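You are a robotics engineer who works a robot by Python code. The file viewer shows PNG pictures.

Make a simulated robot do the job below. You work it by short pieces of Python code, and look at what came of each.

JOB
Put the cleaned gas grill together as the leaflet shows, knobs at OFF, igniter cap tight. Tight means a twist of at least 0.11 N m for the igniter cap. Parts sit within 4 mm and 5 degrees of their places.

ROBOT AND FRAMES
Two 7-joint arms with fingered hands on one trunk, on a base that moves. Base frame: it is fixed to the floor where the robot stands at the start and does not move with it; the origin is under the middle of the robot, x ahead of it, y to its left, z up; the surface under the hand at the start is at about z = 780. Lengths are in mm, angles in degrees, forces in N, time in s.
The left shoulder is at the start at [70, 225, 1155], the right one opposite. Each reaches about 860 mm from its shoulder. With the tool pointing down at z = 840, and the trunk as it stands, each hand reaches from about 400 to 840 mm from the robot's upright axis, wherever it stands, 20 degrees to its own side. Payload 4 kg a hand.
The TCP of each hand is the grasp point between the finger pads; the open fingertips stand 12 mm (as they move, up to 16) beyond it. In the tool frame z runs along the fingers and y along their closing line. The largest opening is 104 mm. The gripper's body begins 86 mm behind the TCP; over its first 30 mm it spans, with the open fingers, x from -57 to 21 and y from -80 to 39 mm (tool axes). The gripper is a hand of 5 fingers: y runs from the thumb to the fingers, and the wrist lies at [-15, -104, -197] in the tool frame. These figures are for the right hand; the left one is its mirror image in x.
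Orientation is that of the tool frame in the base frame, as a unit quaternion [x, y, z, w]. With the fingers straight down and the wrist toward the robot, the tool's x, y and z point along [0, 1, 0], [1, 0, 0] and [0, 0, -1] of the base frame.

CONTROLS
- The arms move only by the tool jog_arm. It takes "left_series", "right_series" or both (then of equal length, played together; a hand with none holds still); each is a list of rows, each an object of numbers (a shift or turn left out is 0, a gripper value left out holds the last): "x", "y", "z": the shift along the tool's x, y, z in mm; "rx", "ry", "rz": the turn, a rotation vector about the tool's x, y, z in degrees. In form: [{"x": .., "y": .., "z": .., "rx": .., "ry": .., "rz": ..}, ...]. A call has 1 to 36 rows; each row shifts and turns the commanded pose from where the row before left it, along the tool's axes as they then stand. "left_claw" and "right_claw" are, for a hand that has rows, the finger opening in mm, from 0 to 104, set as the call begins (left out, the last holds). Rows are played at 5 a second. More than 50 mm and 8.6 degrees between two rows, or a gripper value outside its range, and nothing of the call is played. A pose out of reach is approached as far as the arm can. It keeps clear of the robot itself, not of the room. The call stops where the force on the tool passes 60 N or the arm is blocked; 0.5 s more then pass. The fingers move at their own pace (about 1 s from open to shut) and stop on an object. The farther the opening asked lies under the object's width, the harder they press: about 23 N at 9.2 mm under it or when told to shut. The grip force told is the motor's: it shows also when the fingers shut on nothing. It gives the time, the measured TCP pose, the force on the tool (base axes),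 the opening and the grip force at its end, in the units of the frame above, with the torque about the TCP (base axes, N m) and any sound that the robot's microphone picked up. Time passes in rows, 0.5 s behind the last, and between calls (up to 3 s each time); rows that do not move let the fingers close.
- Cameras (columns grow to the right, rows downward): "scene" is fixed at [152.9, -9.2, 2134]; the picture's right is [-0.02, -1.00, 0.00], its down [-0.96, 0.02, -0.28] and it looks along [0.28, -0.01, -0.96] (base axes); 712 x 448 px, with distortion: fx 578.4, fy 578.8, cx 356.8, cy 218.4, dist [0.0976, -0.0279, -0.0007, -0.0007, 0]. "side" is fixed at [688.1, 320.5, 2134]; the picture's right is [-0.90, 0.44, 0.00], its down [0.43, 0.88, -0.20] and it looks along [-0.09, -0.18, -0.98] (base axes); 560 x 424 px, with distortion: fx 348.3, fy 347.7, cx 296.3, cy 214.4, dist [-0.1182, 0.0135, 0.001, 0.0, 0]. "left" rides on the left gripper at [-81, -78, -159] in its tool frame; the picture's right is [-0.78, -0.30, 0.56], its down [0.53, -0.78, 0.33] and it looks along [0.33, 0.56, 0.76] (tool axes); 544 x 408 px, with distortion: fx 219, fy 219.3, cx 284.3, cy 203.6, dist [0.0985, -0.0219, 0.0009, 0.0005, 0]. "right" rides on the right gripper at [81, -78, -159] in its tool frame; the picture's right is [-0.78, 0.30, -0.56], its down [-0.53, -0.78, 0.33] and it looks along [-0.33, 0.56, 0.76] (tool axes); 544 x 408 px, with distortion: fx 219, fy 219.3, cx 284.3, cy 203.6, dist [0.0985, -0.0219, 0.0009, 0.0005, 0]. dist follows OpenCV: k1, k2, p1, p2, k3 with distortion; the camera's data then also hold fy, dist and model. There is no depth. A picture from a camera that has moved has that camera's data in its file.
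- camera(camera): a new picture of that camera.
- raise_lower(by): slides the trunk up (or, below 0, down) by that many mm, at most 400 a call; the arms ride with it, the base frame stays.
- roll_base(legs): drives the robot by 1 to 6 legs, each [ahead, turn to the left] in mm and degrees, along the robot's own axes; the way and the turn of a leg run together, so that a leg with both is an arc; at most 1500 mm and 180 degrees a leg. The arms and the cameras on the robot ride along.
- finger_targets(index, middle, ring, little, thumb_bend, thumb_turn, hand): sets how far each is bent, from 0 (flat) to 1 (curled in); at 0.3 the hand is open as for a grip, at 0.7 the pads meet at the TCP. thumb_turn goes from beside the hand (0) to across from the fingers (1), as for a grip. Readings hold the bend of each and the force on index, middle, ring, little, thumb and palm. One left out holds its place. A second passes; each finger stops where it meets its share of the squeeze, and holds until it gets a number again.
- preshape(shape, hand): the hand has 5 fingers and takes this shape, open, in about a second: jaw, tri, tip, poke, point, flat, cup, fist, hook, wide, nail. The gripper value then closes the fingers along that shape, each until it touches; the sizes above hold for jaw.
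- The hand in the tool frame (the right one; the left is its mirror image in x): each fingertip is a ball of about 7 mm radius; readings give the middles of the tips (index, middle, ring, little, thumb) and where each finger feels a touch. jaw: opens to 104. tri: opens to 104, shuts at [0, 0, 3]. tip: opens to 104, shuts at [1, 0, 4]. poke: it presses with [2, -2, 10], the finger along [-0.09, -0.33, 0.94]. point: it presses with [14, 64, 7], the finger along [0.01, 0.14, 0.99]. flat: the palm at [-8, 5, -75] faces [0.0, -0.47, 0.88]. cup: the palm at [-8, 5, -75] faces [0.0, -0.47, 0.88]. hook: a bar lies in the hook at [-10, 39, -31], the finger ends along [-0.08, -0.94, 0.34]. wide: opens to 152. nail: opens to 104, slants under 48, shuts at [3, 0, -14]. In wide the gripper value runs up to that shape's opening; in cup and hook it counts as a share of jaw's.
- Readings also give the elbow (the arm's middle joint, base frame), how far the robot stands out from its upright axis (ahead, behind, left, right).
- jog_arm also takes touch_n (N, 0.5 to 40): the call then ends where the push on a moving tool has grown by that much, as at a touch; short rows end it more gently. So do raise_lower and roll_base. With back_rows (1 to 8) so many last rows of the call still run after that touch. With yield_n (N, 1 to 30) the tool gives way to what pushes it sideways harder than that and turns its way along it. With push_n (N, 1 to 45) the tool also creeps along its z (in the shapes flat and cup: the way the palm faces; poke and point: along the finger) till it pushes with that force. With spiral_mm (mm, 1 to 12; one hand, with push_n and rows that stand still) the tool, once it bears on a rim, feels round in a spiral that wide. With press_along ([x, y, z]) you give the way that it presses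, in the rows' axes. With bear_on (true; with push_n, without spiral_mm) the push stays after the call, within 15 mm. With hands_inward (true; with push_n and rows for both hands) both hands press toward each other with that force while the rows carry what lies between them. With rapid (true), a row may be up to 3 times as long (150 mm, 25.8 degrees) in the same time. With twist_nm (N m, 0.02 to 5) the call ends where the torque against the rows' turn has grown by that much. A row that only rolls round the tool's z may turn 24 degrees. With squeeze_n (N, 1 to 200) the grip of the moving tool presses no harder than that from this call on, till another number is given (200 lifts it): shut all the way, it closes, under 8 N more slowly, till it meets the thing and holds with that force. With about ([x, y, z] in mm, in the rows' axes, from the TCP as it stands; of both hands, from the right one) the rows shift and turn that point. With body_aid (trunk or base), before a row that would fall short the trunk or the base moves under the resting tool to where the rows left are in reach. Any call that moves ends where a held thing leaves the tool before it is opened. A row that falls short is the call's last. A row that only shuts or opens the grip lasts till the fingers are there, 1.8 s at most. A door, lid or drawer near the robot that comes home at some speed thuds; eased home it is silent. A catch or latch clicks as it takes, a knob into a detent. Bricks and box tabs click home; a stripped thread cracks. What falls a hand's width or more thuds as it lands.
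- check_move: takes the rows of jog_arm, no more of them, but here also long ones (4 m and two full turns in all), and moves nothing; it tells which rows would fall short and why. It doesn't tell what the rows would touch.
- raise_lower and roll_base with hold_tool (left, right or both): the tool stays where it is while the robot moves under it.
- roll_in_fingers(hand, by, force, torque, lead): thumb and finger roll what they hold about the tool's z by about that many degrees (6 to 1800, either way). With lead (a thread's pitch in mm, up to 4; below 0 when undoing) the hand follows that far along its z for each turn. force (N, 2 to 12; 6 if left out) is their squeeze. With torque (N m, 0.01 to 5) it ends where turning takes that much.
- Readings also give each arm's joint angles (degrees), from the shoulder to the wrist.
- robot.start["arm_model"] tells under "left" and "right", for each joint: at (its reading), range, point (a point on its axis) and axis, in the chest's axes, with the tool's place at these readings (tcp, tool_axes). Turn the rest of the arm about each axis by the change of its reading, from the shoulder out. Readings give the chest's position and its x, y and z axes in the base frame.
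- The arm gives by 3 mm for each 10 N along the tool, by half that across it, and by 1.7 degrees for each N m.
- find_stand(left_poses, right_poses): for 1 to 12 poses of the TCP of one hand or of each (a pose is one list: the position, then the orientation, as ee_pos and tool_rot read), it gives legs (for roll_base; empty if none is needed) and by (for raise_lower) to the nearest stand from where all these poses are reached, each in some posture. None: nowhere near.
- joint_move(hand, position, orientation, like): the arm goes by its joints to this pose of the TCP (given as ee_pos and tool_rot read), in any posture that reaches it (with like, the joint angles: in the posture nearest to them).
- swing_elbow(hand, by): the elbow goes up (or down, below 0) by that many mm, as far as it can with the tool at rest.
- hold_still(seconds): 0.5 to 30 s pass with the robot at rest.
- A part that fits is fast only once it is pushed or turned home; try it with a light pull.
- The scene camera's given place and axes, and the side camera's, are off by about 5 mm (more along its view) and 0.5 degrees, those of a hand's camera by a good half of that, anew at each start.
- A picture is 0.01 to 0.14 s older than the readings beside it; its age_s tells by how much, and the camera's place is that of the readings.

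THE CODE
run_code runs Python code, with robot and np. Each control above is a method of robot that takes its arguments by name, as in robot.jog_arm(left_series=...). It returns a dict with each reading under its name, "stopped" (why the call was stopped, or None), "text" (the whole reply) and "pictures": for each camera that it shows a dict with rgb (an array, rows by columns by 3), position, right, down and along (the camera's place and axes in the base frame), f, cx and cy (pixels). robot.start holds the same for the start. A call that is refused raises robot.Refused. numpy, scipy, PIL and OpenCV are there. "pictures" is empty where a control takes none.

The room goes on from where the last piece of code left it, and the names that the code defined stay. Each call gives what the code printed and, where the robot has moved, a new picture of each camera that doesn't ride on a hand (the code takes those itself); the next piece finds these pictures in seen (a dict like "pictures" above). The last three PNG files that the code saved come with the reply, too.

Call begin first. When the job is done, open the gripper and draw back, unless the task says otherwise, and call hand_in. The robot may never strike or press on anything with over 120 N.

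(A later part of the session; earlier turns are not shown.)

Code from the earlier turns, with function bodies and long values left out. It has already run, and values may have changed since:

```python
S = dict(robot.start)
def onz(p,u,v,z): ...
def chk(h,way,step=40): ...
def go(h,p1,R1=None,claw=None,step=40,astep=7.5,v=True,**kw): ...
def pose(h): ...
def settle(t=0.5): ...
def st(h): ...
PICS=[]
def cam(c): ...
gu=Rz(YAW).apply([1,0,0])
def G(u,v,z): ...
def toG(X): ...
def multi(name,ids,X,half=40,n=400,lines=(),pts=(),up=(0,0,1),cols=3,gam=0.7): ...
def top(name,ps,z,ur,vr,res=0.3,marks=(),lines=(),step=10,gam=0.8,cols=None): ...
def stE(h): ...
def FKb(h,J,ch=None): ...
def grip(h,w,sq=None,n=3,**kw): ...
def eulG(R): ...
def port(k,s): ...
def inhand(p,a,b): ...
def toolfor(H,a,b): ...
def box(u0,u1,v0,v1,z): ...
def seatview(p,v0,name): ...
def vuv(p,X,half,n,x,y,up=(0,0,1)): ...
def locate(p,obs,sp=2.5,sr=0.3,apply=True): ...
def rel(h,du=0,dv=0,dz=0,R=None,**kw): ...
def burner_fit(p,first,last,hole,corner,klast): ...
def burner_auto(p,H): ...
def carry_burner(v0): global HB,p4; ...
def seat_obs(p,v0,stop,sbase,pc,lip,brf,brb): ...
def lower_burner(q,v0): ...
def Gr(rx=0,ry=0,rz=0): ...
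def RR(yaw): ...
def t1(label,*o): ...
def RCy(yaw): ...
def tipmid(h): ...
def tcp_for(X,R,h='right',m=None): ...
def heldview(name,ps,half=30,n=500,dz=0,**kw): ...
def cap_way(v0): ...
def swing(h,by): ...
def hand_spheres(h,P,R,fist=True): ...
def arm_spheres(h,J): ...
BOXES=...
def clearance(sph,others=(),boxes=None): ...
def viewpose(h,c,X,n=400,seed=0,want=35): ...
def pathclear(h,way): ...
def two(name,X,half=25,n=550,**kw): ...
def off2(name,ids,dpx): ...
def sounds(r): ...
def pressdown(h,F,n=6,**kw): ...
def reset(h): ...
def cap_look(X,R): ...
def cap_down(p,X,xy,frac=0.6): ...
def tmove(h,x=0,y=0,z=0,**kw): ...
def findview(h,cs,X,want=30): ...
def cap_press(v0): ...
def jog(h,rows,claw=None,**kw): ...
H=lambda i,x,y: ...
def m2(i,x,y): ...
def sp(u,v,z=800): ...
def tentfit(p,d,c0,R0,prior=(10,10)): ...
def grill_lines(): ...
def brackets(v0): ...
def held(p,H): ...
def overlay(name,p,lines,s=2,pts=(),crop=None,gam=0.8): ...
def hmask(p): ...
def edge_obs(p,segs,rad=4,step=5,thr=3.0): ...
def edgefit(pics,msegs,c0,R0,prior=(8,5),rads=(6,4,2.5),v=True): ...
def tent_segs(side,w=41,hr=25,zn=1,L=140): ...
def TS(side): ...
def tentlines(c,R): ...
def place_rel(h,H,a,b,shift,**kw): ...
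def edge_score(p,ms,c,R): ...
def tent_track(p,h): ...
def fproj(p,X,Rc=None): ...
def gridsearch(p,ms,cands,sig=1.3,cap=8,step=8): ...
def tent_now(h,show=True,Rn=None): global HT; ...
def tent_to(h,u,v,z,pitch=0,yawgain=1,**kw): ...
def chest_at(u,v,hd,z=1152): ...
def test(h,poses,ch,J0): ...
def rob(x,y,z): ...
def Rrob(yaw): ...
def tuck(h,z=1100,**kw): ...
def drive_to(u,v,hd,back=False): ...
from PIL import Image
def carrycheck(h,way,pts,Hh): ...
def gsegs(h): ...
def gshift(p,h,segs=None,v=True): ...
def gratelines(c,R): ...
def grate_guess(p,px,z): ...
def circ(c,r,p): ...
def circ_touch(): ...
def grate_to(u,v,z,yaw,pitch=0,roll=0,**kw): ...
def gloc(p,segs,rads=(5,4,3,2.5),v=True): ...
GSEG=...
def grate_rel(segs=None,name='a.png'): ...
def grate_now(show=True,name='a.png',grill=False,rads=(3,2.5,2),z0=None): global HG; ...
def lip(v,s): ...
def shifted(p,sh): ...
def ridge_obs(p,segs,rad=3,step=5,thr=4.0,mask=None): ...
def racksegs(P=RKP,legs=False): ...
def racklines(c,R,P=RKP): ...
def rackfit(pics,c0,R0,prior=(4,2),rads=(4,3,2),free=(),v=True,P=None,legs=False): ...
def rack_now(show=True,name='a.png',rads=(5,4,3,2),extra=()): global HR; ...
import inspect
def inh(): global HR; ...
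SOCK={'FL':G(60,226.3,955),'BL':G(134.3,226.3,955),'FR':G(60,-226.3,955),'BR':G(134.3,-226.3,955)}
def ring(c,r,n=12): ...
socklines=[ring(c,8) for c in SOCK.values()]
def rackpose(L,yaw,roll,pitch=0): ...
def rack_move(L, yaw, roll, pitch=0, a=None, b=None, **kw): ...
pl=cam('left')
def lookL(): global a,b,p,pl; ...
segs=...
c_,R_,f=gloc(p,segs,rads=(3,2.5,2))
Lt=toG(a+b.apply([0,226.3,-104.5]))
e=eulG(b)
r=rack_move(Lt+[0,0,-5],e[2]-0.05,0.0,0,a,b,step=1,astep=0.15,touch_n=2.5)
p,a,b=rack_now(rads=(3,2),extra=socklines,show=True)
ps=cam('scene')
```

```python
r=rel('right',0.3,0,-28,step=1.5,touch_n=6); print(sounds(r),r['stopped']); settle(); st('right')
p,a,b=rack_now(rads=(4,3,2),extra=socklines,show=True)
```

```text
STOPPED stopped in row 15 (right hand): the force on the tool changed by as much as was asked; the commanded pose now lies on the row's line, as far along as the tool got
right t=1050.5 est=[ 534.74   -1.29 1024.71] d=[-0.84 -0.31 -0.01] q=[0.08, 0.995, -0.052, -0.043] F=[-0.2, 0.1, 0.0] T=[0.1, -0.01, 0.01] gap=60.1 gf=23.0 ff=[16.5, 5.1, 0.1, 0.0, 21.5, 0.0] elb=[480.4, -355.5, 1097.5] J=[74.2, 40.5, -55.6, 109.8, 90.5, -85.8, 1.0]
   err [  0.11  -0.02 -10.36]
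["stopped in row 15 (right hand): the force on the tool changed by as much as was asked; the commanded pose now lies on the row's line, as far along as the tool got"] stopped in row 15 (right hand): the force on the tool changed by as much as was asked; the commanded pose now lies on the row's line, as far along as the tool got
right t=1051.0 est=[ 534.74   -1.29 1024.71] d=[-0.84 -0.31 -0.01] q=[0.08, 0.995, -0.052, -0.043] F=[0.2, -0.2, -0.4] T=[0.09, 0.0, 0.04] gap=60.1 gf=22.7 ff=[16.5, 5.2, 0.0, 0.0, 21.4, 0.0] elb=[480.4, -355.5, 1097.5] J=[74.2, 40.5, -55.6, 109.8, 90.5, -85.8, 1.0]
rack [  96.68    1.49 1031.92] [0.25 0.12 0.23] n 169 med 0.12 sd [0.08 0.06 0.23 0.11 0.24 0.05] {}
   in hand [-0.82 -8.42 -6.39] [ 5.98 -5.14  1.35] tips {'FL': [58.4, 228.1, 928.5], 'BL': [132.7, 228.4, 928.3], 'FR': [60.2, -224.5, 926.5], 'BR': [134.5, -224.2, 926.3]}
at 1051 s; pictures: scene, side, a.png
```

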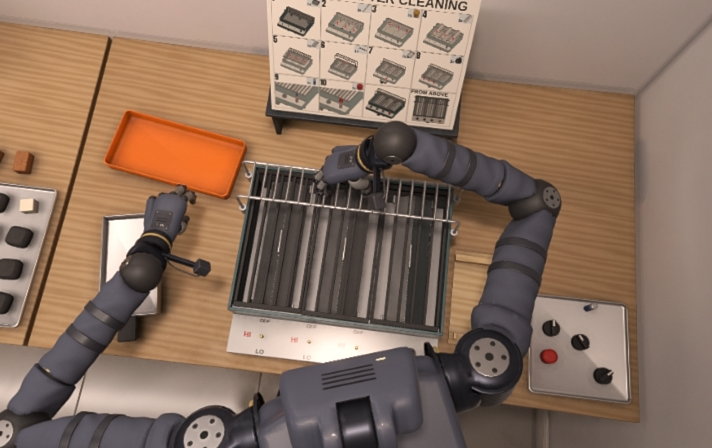

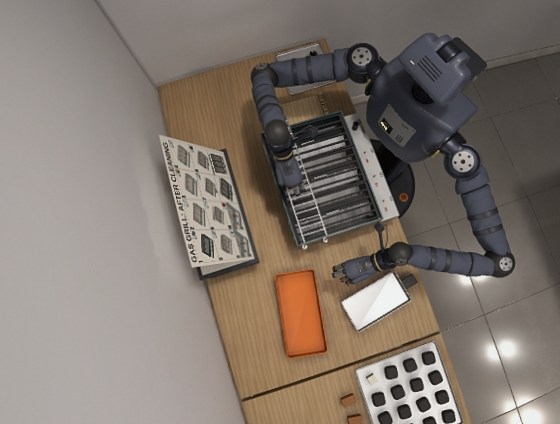

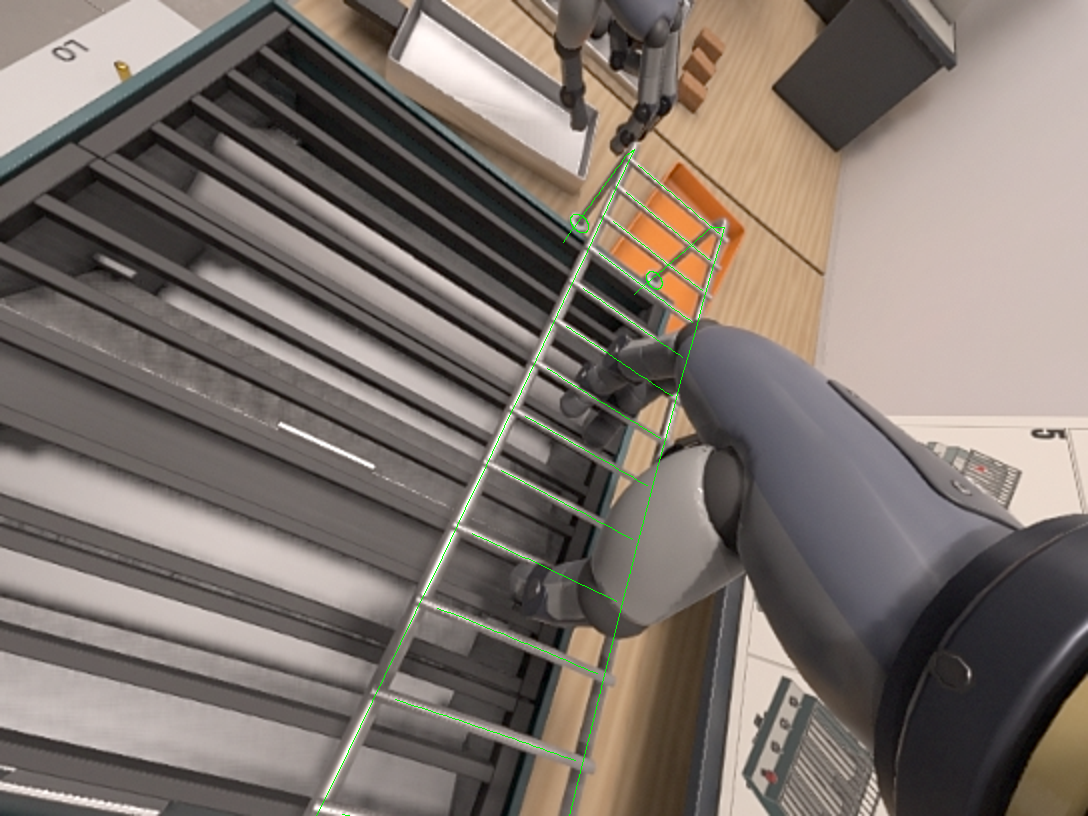

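```python
r=rel('right',0,0,-8,step=1,touch_n=12); print(sounds(r)); settle(); st('right')
p,a,b=rack_now(rads=(4,3,2),extra=socklines,show=False); pl=cam('left')
multi('a.png',[pl['id']],SOCK['FL']+[0,0,-10],35,n=600,lines=[ring(SOCK['FL']+[0,0,-2],8),ring(SOCK['FL']+[0,0,-27],8),ring(SOCK['FL']+[0,0,-32],8)])
```

```text
right t=1053.4 est=[ 534.74   -1.29 1016.71] d=[ 0.36 -0.91  1.79] q=[0.081, 0.994, -0.052, -0.042] F=[-0.9, -1.8, 5.0] T=[0.08, -0.01, 0.0] gap=59.0 gf=22.8 ff=[16.7, 2.6, 0.0, 0.0, 20.6, 0.1] elb=[480.2, -358.4, 1087.8] J=[73.5, 40.6, -55.7, 109.9, 89.9, -85.3, 0.7]
[]
right t=1053.9 est=[ 534.74   -1.29 1016.71] d=[ 0.36 -0.91  1.69] q=[0.081, 0.994, -0.052, -0.042] F=[-0.5, -1.2, 4.1] T=[0.09, -0.03, 0.0] gap=59.0 gf=23.0 ff=[16.6, 2.5, 0.0, 0.0, 20.5, 0.0] elb=[480.2, -358.4, 1087.8] J=[73.5, 40.6, -55.7, 109.9, 89.9, -85.3, 0.7]
rack [  96.64    1.45 1029.19] [0.14 0.12 0.37] n 165 med 0.12 sd [0.08 0.06 0.23 0.1  0.23 0.05] {}
   in hand [ -0.39  -9.05 -11.6 ] [ 5.86 -5.13  1.49] tips {'FL': [57.8, 227.8, 925.3], 'BL': [132.1, 228.2, 925.2], 'FR': [60.7, -224.8, 924.2], 'BR': [135.0, -224.3, 924.1]}
at 1054 s; pictures: scene, side, a.png
```

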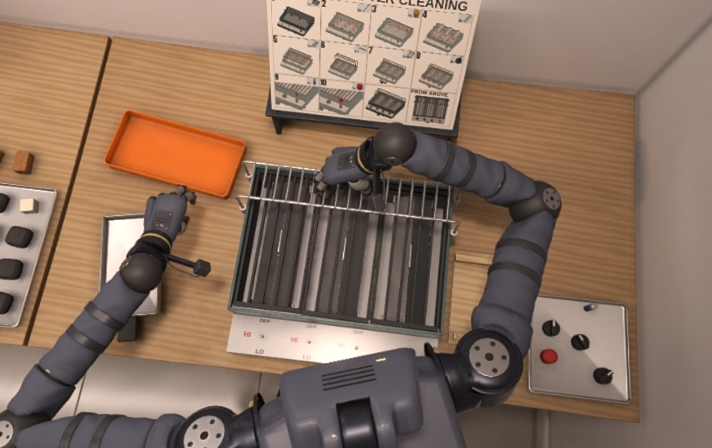

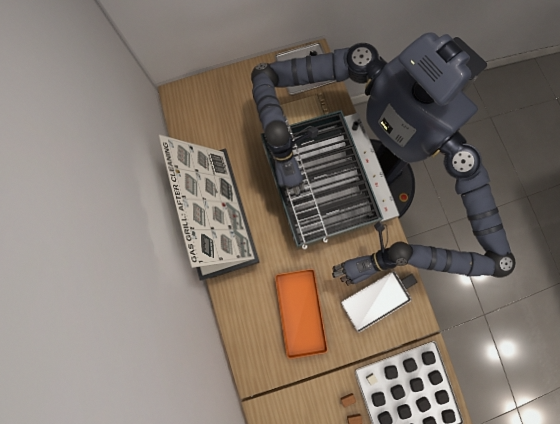

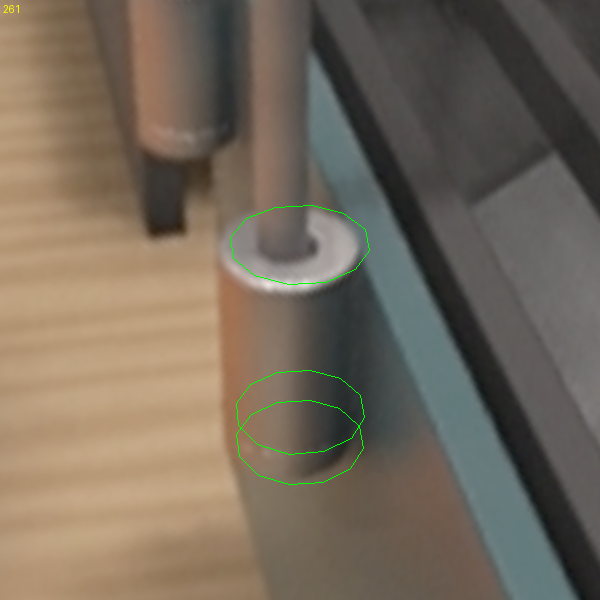

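```python
def tips_rack():
    P,R=pose('right'); T=np.array(S['right_fingertips']); print('tips in rack frame',b.inv().apply(P+R.apply(T)-a).round(1).tolist(),'F',S['right_ft_force'],S['right_finger forces'])
tips_rack()
jog('right',[{'z':0}]*3,claw=68); st('right'); tips_rack()
rel('right',0,0,7,step=2,touch_n=3,claw=76); tips_rack()
```

```text
tips in rack frame [[-8.9, 50.0, -20.6], [8.3, 40.5, -21.2], [29.1, 9.6, 51.1], [41.0, 10.2, 55.5], [-1.3, -30.3, -11.2]] F [-0.5, -1.2, 4.1] [16.6, 2.5, 0.0, 0.0, 20.5, 0.0]
right t=1056.4 est=[ 534.74   -1.29 1016.71] d=[ 1.56 -0.01  3.09] q=[0.08, 0.995, -0.053, -0.041] F=[0.5, 0.9, 0.4] T=[-0.03, 0.03, 0.02] gap=68.7 gf=0.1 ff=[0.4, 0.0, 0.0, 0.0, 0.1, 0.0] elb=[482.6, -356.7, 1094.3] J=[73.7, 40.5, -55.8, 109.7, 90.0, -85.6, 0.8]
tips in rack frame [[-7.8, 54.5, -20.8], [7.8, 44.8, -21.2], [29.1, 9.6, 51.1], [41.0, 10.2, 55.5], [-2.6, -34.5, -10.3]] F [0.5, 0.9, 0.4] [0.4, 0.0, 0.0, 0.0, 0.1, 0.0]
right t=1058.1 est=[ 534.54   -1.46 1023.35] d=[-0.44 -0.34 -0.25] q=[0.08, 0.995, -0.053, -0.041] F=[-0.7, -1.0, 0.7] T=[0.0, -0.01, -0.01] gap=77.2 gf=0.1 ff=[1.5, 2.4, 0.0, 0.0, 0.1, 0.1] elb=[480.2, -358.8, 1092.4] J=[74.0, 40.5, -55.6, 110.0, 90.2, -85.9, 1.2]
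tips in rack frame [[-9.6, 55.9, -15.0], [7.8, 51.0, -16.5], [28.1, 6.1, 48.5], [39.2, 5.5, 53.6], [-2.5, -38.7, -3.5]] F [-0.7, -1.0, 0.7] [1.5, 2.4, 0.0, 0.0, 0.1, 0.1]
at 1058 s; pictures: scene, side
```

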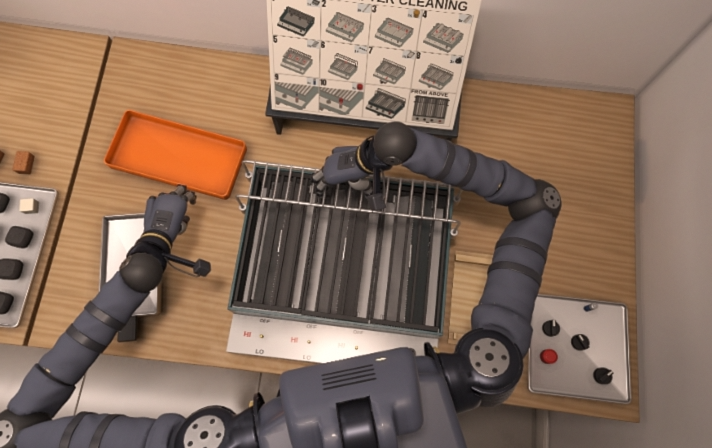

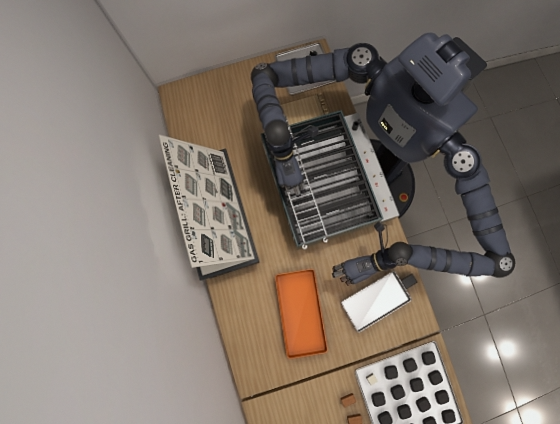

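```python
rel('right',0,2.5,8,step=2,touch_n=3,claw=81); tips_rack()
rel('right',0,1.5,7,step=2,touch_n=3,claw=85); tips_rack()
r=rel('right',0,0.5,25,step=3,touch_n=3); tips_rack(); settle()
p=cam('right'); a2,b2,_=rackfit([p],a,b,rads=(4,3,2)); overlay('a.png',p,racklines(a2,b2)+socklines,gam=0.7)
pl=cam('left'); multi('b.png',[pl['id']],SOCK['FL']+[0,0,-10],35,n=600)
```

```text
STOPPED stopped in row 3 (right hand): the force on the tool changed by as much as was asked; the commanded pose now lies on the row's line, as far along as the tool got
right t=1059.8 est=[ 534.62   -0.83 1025.36] d=[-0.92 -0.77  0.34] q=[0.081, 0.994, -0.052, -0.042] F=[-0.6, -2.8, 1.3] T=[0.11, -0.01, -0.03] gap=83.3 gf=7.2 ff=[0.5, 4.2, 0.1, 0.0, 0.7, 0.0] elb=[480.8, -356.5, 1092.9] J=[74.2, 40.4, -55.4, 109.9, 90.3, -86.0, 1.2]
   err [0.26 1.85 5.99]
tips in rack frame [[-9.0, 57.0, -12.3], [8.4, 53.9, -13.6], [28.1, 6.7, 50.5], [39.2, 6.1, 55.6], [-2.9, -38.7, -1.4]] F [-0.6, -2.8, 1.3] [0.5, 4.2, 0.1, 0.0, 0.7, 0.0]
STOPPED stopped in row 4 (right hand): the force on the tool changed by as much as was asked; the commanded pose now lies on the row's line, as far along as the tool got
right t=1061.7 est=[ 534.78    0.3  1030.72] d=[-0.58 -1.1  -0.02] q=[0.081, 0.994, -0.053, -0.042] F=[0.5, -4.1, 3.9] T=[-0.04, 0.01, -0.04] gap=83.2 gf=0.0 ff=[0.2, 8.2, 0.1, 0.0, 4.6, 0.0] elb=[482.8, -353.4, 1094.5] J=[74.9, 40.0, -55.2, 109.4, 90.7, -86.7, 1.5]
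tips in rack frame [[-8.8, 57.3, -7.3], [8.3, 55.9, -8.1], [28.1, 7.9, 55.8], [39.2, 7.3, 60.9], [-3.3, -39.7, 4.3]] F [0.5, -4.1, 3.9] [0.2, 8.2, 0.1, 0.0, 4.6, 0.0]
right t=1064.8 est=[ 535.59    0.48 1054.53] d=[ 1.21 -0.18 -0.43] q=[0.08, 0.994, -0.053, -0.042] F=[-0.7, -0.4, 0.6] T=[-0.02, 0.02, 0.01] gap=87.2 gf=0.0 ff=[0.0, 0.1, 0.0, 0.1, 0.0, 0.1] elb=[486.8, -347.2, 1107.5] J=[77.6, 38.8, -54.1, 107.7, 92.7, -89.0, 1.9]
tips in rack frame [[-9.1, 58.3, 15.8], [8.4, 58.8, 14.9], [28.9, 8.2, 79.7], [39.9, 7.6, 84.7], [-1.3, -39.7, 28.4]] F [-0.7, -0.4, 0.6] [0.0, 0.1, 0.0, 0.1, 0.0, 0.1]
rack [  96.92    1.73 1032.41] [ 0.35 -0.09  0.28] n 182 med 0.09 sd [0.08 0.06 0.19 0.09 0.27 0.05] {}
at 1065 s; pictures: scene, side, a.png, b.png
```

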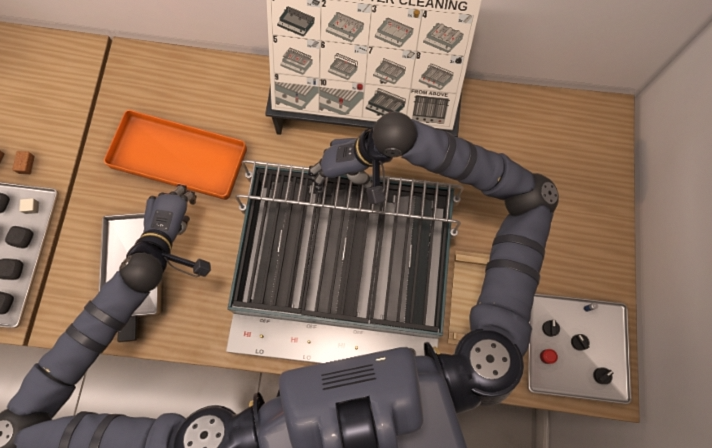

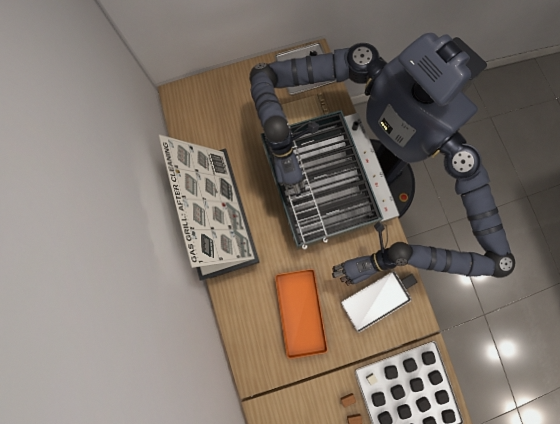

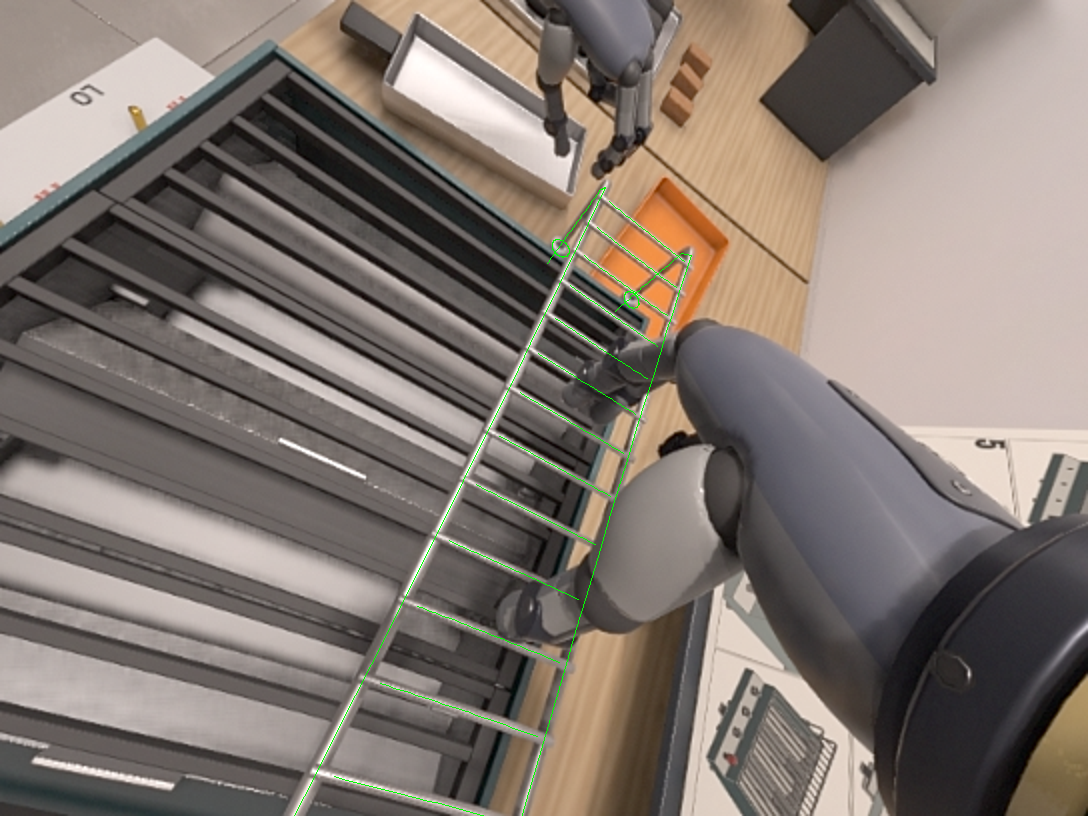

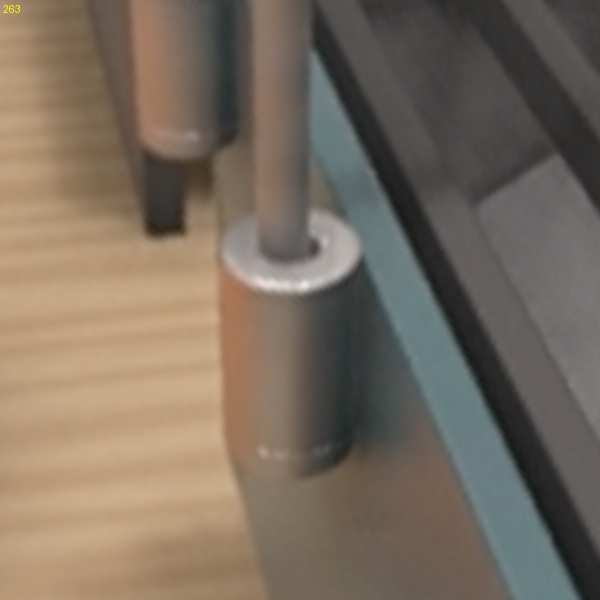

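```python
go('right',G(97,50,1065),RR(90),step=15,astep=3,claw=0); grip('right',0,200,3)
go('right',G(97,1.5+74.1,1055),RR(90),step=10,astep=3); settle()
p=cam('right'); a3,b3,_=rackfit([p],a2,b2,rads=(4,3,2)); pl0=cam('left')
r=rel('right',0,0,-20,step=2,touch_n=4); print(toG(pose('right')[0]))
r=pressdown('right',15,n=8); reset('right'); pl1=cam('left'); print(S['right_finger_gap'])
rel('right',0,0,25,step=4); settle(); p=cam('right'); a4,b4,_=rackfit([p],a2,b2,rads=(4,3,2)); pl2=cam('left')
overlay('a.png',p,racklines(a4,b4)+socklines,gam=0.7)
multi('b.png',[pl0['id'],pl1['id'],pl2['id']],SOCK['FL']+[0,0,30],50,n=450)
```

```text
right t=1066.9 est=[ 541.98   37.82 1064.36] d=[ 0.22 -1.82 -0.56] q=[0.071, 0.997, -0.001, 0.001] F=[-0.1, -0.4, 1.1] T=[0.0, 0.03, -0.01] gap=56.5 gf=0.0 ff=[0.1, 0.0, 0.0, 0.1, 0.0, 0.0] elb=[495.6, -336.7, 1104.2] J=[77.2, 36.0, -53.6, 108.6, 87.6, -83.5, 1.6]
right t=1068.6 est=[ 541.98   37.82 1064.36] d=[ 0.22 -1.92 -0.56] q=[0.071, 0.997, -0.001, 0.0] F=[0.5, -0.5, 0.1] T=[0.03, 0.01, 0.01] gap=7.3 gf=0.0 ff=[0.1, 0.1, 0.0, 0.0, 0.0, 0.0] elb=[493.9, -332.8, 1105.8] J=[77.2, 36.0, -53.6, 108.5, 87.6, -83.5, 1.6]
   tips [[8.6, 12.1, 4.0], [-9.7, 3.4, 3.7], [-25.4, -7.0, -55.9], [-36.1, -7.9, -61.7], [1.0, -13.4, 3.0]]
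right t=1070.3 est=[ 545.78   64.83 1054.91] d=[ 0.82  1.17 -0.21] q=[0.071, 0.997, -0.001, 0.001] F=[0.3, -0.3, 0.1] T=[-0.02, 0.03, 0.03] gap=0.1 gf=22.8 ff=[0.0, 0.1, 0.0, 0.0, 0.0, 0.0] elb=[498.7, -307.0, 1104.2] J=[77.3, 31.7, -55.6, 105.6, 84.7, -82.3, 2.2]
rack [  97.49    2.31 1031.84] [ 0.42 -0.35  0.36] n 127 med 0.1 sd [0.12 0.05 0.38 0.16 0.59 0.07] {}
STOPPED stopped in row 9 (right hand): the force on the tool changed by as much as was asked; the commanded pose now lies on the row's line, as far along as the tool got
right t=1073.8 est=[ 545.78   64.83 1042.  ] d=[-0.78  0.07  0.1 ] q=[0.072, 0.997, 0.0, 0.0] F=[0.9, 0.7, 2.0] T=[0.01, 0.05, -0.02] gap=0.1 gf=13.2 ff=[0.0, 0.1, 0.1, 0.1, 0.0, 0.1] elb=[497.5, -311.3, 1095.3] J=[75.9, 32.2, -56.1, 106.4, 83.6, -81.4, 2.1]
   err [ 0.    0.   -7.09]
[  97.3    76.19 1042.  ]
right t=1075.5 est=[ 543.82   64.03 1036.69] d=[ 0.18 -0.03  4.71] q=[0.072, 0.997, 0.003, 0.003] F=[1.3, -0.1, 15.7] T=[-0.03, 0.01, -0.04] gap=0.1 gf=4.9 ff=[0.0, 0.0, 0.0, 0.1, 0.0, 0.0] elb=[495.8, -311.6, 1093.7] J=[75.4, 32.4, -56.1, 106.8, 83.0, -80.8, 2.1]
[]
0.1
right t=1077.9 est=[ 544.28   65.05 1059.31] d=[ 0.42  0.95 -2.21] q=[0.071, 0.997, -0.001, 0.001] F=[0.1, -0.3, -0.1] T=[-0.04, -0.01, 0.0] gap=0.1 gf=18.8 ff=[0.0, 0.1, 0.0, 0.1, 0.0, 0.1] elb=[502.4, -305.5, 1103.5] J=[77.5, 31.5, -55.3, 105.6, 84.7, -82.8, 2.4]
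   err [-0.46 -1.02  2.38]
rack [  96.63    2.21 1033.18] [ 0.6  -0.06  0.13] n 126 med 0.09 sd [0.12 0.05 0.37 0.16 0.55 0.06] {}
at 1078 s; pictures: scene, side, a.png, b.png
```

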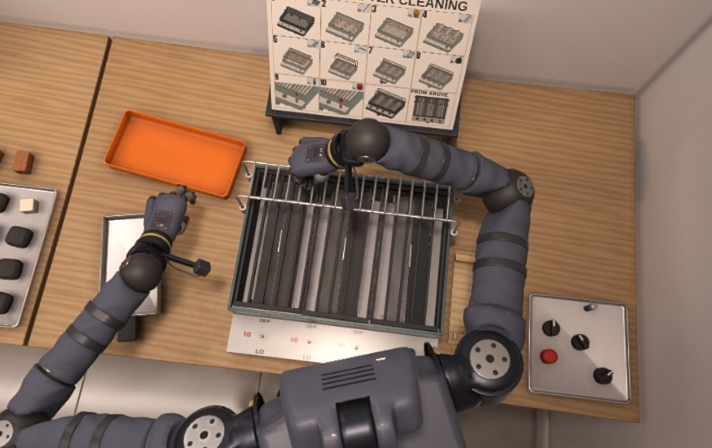

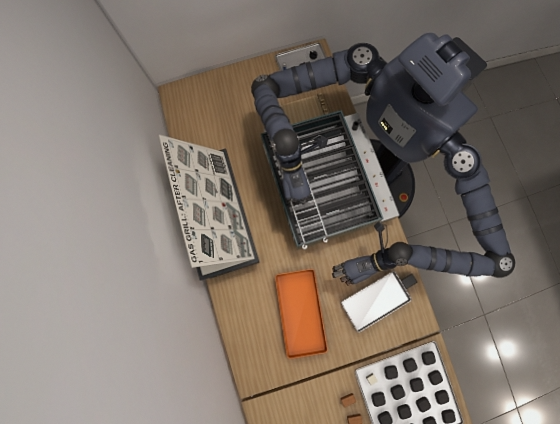

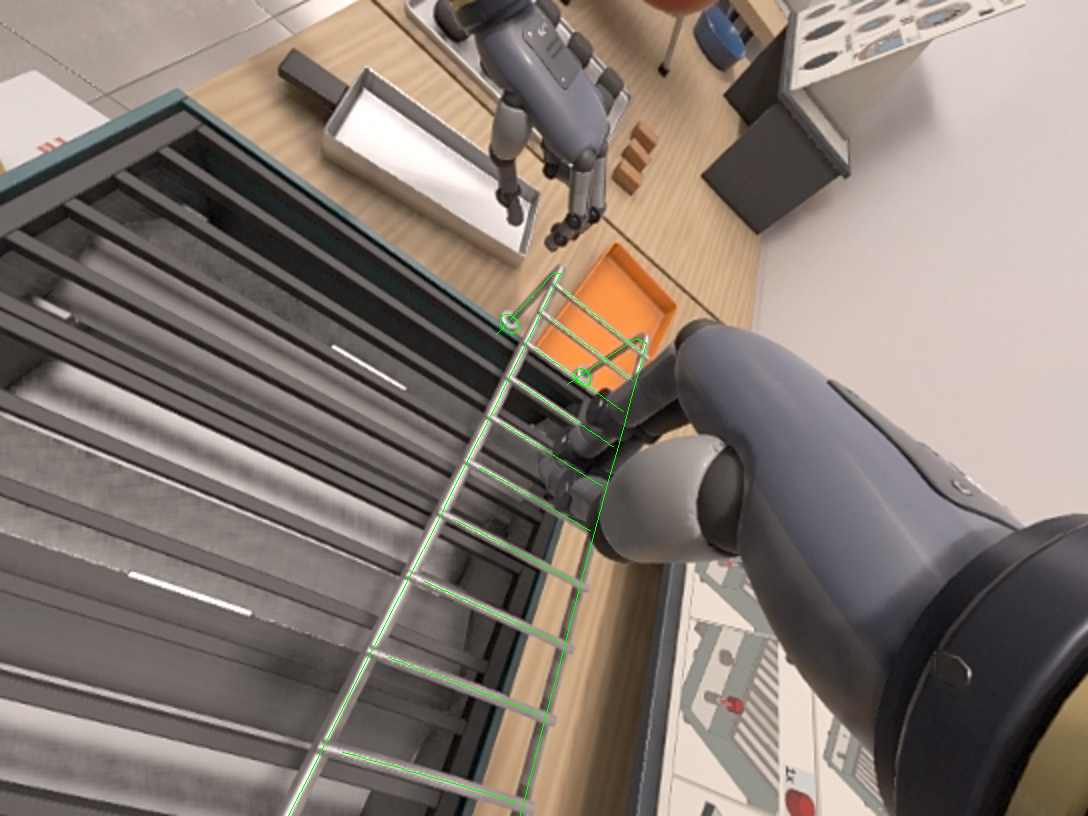

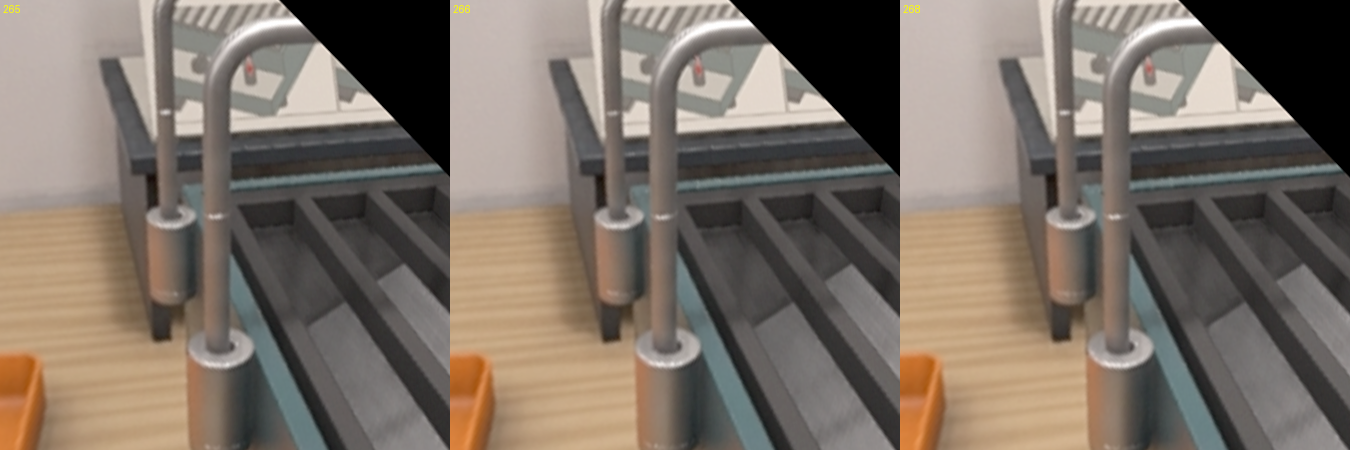

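```python
BOXES[6]=(50,145,-235,235,955,1040)
rel('right',0,0,45,step=20,claw=30)
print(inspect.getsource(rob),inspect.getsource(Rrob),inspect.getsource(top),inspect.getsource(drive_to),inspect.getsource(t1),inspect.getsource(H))
w=[(G(-60,-100,1110),RR(70))]
print(pathclear('right',w),chk('right',w)[:200])
go('right',*w[0],step=25,astep=5); stE('right')
ids=[]
for P,R in [(G(-60,400,960),RR(0)),(G(-150,470,960),RR(0)),(G(-120,520,960),RR(-25))]:
    print(pathclear('left',[(P,R)]),chk('left',[(P,R)])[:100])
```

```text
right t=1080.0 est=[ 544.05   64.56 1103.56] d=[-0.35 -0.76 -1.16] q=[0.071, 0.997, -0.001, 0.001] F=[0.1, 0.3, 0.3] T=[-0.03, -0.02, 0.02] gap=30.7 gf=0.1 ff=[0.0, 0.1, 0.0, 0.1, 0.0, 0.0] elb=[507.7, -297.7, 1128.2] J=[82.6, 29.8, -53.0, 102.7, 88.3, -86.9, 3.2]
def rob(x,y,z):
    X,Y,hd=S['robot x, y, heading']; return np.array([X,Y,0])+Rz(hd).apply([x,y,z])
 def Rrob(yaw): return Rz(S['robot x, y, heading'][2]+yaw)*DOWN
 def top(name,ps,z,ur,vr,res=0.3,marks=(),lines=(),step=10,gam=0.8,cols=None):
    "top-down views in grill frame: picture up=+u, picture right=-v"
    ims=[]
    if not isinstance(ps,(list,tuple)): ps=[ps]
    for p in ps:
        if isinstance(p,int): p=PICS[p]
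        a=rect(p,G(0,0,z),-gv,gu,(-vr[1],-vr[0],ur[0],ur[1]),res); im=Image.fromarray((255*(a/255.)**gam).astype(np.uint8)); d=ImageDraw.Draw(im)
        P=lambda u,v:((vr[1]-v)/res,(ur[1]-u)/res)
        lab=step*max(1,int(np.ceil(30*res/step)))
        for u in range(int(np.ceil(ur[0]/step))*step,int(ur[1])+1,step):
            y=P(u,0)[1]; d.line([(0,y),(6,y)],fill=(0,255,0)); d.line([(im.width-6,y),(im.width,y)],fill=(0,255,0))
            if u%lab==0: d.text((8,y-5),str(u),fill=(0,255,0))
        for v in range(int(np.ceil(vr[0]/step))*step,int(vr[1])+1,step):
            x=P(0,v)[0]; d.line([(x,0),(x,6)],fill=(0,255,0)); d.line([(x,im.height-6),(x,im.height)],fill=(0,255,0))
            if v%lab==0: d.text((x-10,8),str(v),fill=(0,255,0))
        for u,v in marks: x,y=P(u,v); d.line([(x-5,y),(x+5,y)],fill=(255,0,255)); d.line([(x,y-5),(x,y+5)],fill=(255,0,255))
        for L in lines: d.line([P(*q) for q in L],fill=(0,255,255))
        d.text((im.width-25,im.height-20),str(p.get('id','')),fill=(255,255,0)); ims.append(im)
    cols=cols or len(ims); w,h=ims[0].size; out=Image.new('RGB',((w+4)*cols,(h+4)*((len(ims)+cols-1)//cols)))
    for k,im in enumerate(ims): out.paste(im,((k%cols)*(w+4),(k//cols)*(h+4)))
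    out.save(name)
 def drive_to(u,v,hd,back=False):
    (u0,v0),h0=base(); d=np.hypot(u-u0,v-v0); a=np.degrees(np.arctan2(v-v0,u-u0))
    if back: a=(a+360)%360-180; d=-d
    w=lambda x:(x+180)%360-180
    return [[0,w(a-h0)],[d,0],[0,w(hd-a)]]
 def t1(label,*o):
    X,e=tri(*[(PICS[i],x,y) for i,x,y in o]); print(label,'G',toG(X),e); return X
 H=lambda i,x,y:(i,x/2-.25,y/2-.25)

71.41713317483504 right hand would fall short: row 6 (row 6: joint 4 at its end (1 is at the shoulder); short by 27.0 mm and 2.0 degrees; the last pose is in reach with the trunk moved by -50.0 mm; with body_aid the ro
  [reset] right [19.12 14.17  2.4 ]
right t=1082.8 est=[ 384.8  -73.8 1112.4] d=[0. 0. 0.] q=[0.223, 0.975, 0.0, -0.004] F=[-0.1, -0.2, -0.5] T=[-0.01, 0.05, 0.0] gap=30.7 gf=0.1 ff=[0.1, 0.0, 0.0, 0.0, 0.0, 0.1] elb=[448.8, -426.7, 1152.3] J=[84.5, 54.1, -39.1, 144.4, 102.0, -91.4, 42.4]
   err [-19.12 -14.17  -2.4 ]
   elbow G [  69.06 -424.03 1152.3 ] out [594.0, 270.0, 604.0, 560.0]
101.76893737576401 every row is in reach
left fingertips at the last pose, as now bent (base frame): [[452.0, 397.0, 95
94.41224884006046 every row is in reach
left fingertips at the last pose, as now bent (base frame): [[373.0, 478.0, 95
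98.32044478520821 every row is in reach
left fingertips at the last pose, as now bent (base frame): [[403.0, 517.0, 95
at 1083 s; pictures: scene, side
```

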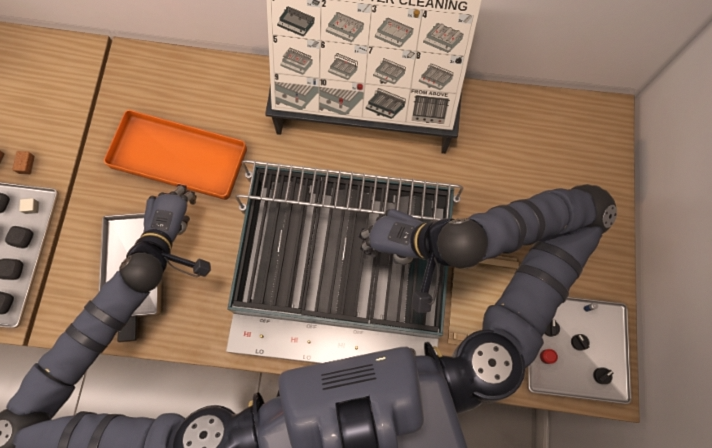

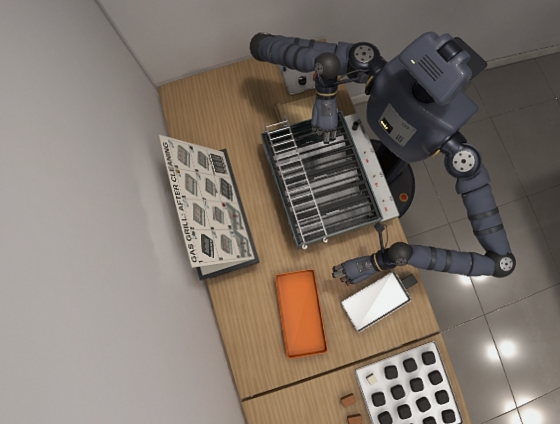

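```python
ids=[]
for P,R in [(G(-60,400,950),RR(0)),(G(-130,490,940),RR(-20)),(G(-160,560,930),RR(-55))]:
    print(pathclear('left',[(P,R)]),chk('left',[(P,R)])[:60]); go('left',P,R,step=30,astep=6); settle(); ids.append(cam('left')['id'])
print(ids)
for n,i in zip('abc',ids): Image.fromarray(np.asarray(PICS[i]['rgb'])).resize((1088,816),Image.BICUBIC).save(n+'.png')
```

```text
99.38581712251977 every row is in reach
left fingertips at the last pose, as n
left t=1084.7 est=[434.53 407.94 950.97] d=[-0.23  1.16  1.63] q=[0.755, 0.656, 0.0, -0.003] F=[-0.2, 0.8, 0.3] T=[0.04, -0.02, 0.03] gap=26.2 gf=0.0 ff=[0.1, 0.0, 0.0, 0.1, 0.0, 0.1] elb=[39.4, 538.0, 1145.1] J=[68.1, 83.4, -68.4, 121.0, 77.1, -55.7, 17.6]
147.0 every row is in reach
left fingertips at the last pose, as n
left t=1087.0 est=[377.91 505.07 940.59] d=[ 0.19 -1.17  0.71] q=[0.857, 0.515, -0.001, 0.002] F=[0.7, 0.2, -0.3] T=[-0.04, -0.02, 0.03] gap=26.2 gf=0.0 ff=[0.1, 0.0, 0.1, 0.0, 0.0, 0.0] elb=[-17.0, 528.6, 1162.9] J=[64.9, 93.6, -69.1, 104.5, 113.3, -55.1, -39.6]
136.9999999999999 every row is in reach
left fingertips at the last pose, as n
left t=1090.1 est=[357.55 578.88 928.88] d=[-0.15 -0.68 -1.18] q=[0.972, 0.234, -0.001, 0.002] F=[0.1, -0.3, 0.3] T=[-0.02, 0.0, 0.04] gap=26.2 gf=0.0 ff=[0.0, 0.0, 0.0, 0.0, 0.1, 0.1] elb=[46.2, 540.8, 1135.7] J=[65.8, 81.6, -66.5, 73.5, 124.0, -86.9, -88.1]
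[269, 270, 271]
at 1091 s; pictures: scene, side, a.png, b.png, c.png
```

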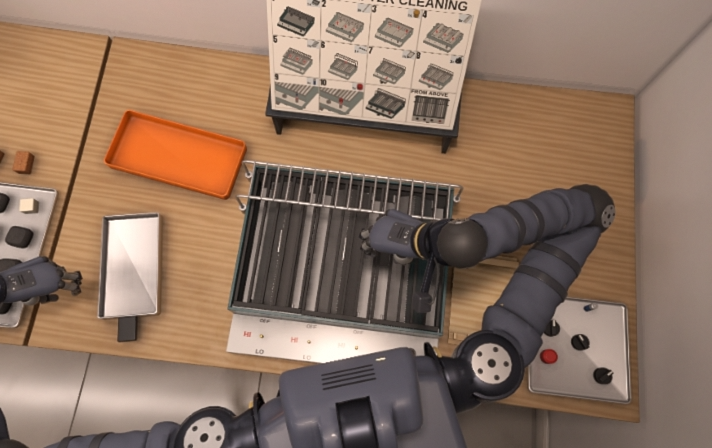

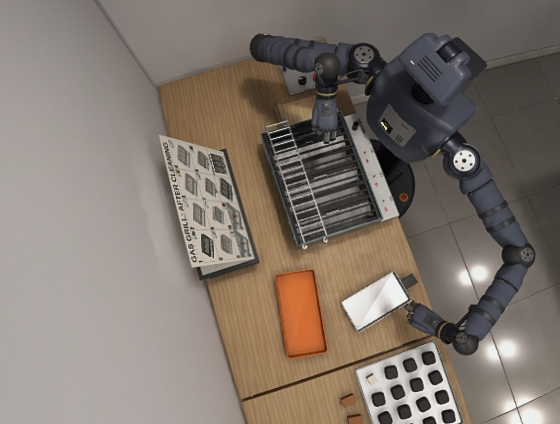

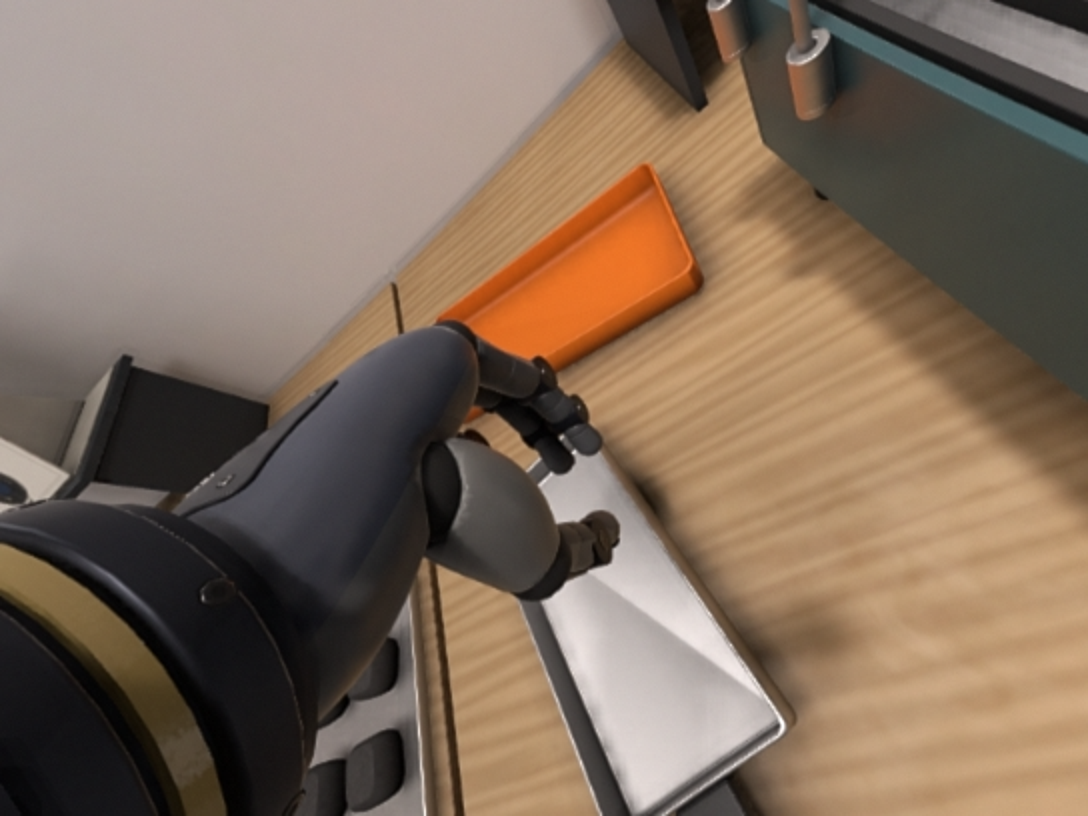

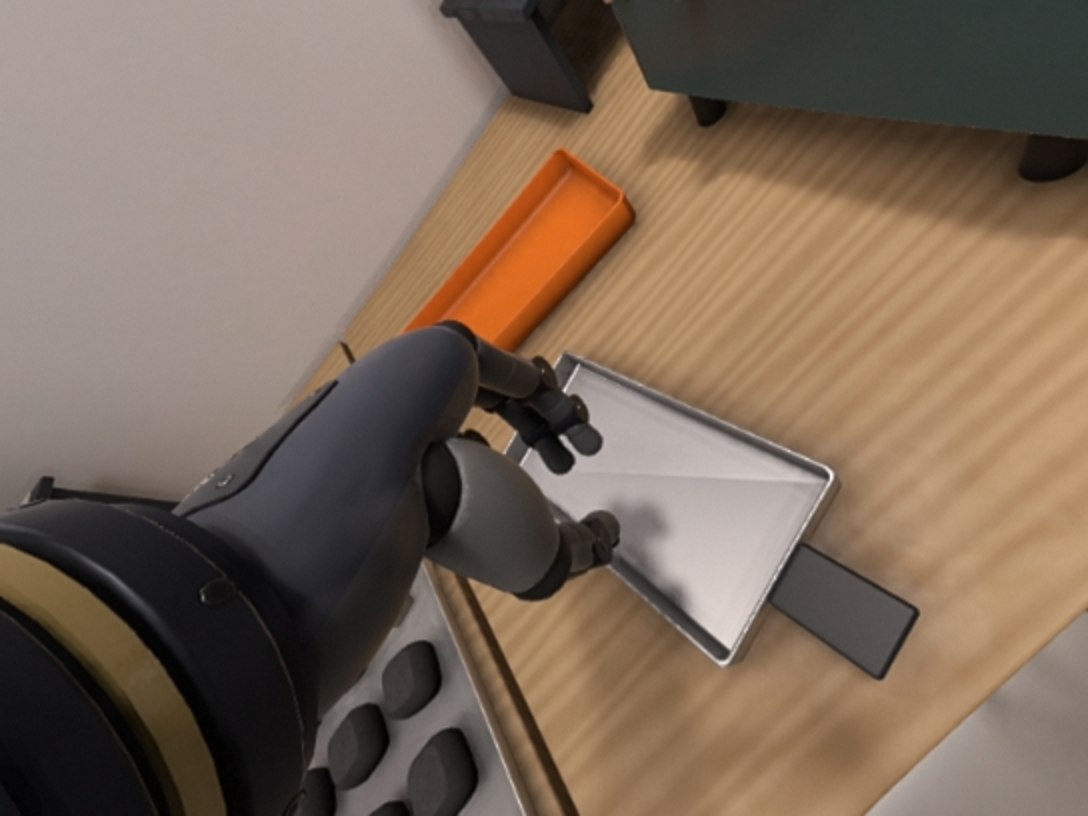

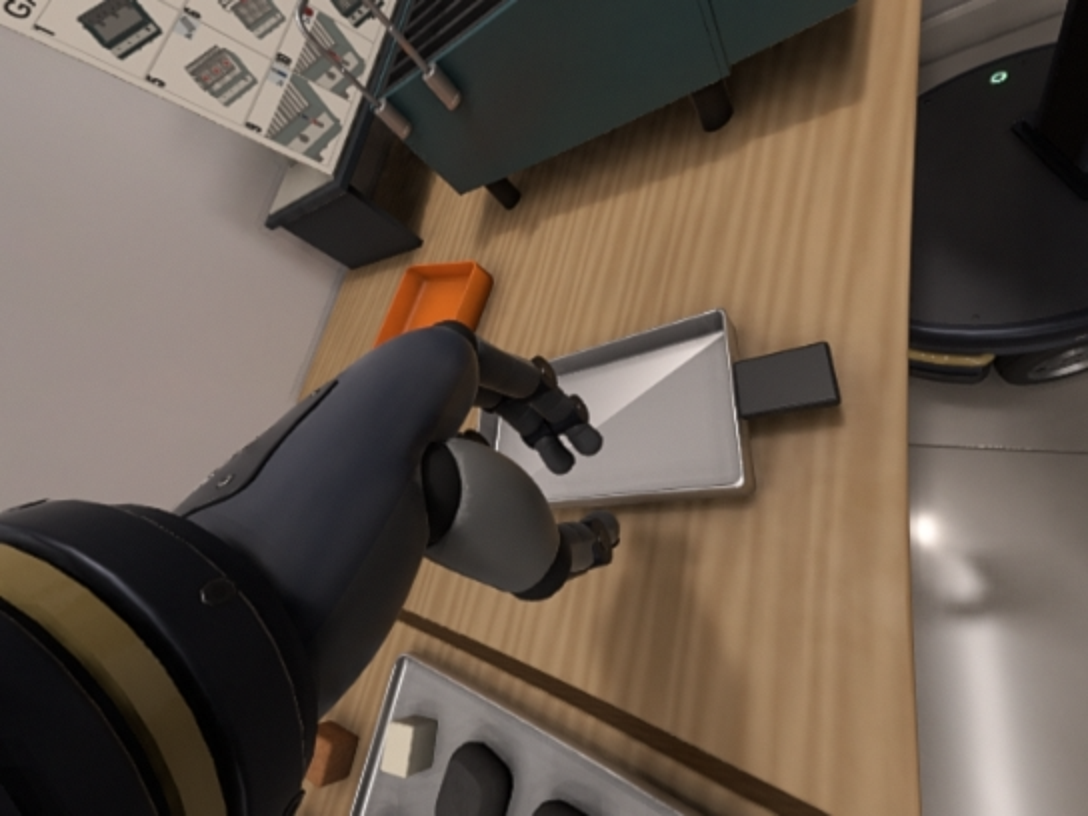

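```python
go('left',G(-130,490,1000),RR(0),step=30,astep=6)
A=t1('rim NR',H(270,833,472),H(271,721,310),H(269,786,726))
B=t1('rim NL',H(270,724,667),H(271,745,488))
C1=t1('h R',H(270,918,610),H(271,828,342)); C2=t1('h L',H(270,882,680),H(271,839,404))
D1=t1('root R',H(270,804,544),H(271,735,363)); D2=t1('root L',H(270,769,600),H(271,742,418))
t1('wall bottom back',H(270,650,89),H(271,461,195),H(269,764,144))
print(toG(onz(PICS[270],*H(270,566,351)[1:],A[2])))
top('a.png',[270,271,251],A[2],(-220,70),(380,570),res=0.45)
```

```text
left t=1093.7 est=[377.78 507.06 998.96] d=[ 0.02  0.84 -0.86] q=[0.755, 0.656, 0.001, 0.002] F=[-0.3, 0.2, -0.8] T=[0.02, 0.0, -0.01] gap=26.2 gf=0.1 ff=[0.0, 0.0, 0.1, 0.0, 0.1, 0.1] elb=[-34.6, 522.6, 1166.8] J=[68.6, 97.1, -62.8, 112.0, 99.7, -57.7, -8.4]
rim NR G [-167.04  407.28  807.74] [1.6, 1.0, 0.9]
rim NL G [-193.94  532.47  808.8 ] [0.8, 0.8]
h R G [-232.55  440.49  810.99] [0.9, 0.9]
h L G [-239.84  477.34  805.26] [0.2, 0.2]
root R G [-182.26  450.66  812.26] [0.1, 0.1]
root L G [-188.04  487.49  807.  ] [0.7, 0.7]
wall bottom back G [158.48 219.2  835.56] [1.5, 0.8, 0.7]
[ 63.   454.15 807.74]
at 1094 s; pictures: scene, side, a.png
```

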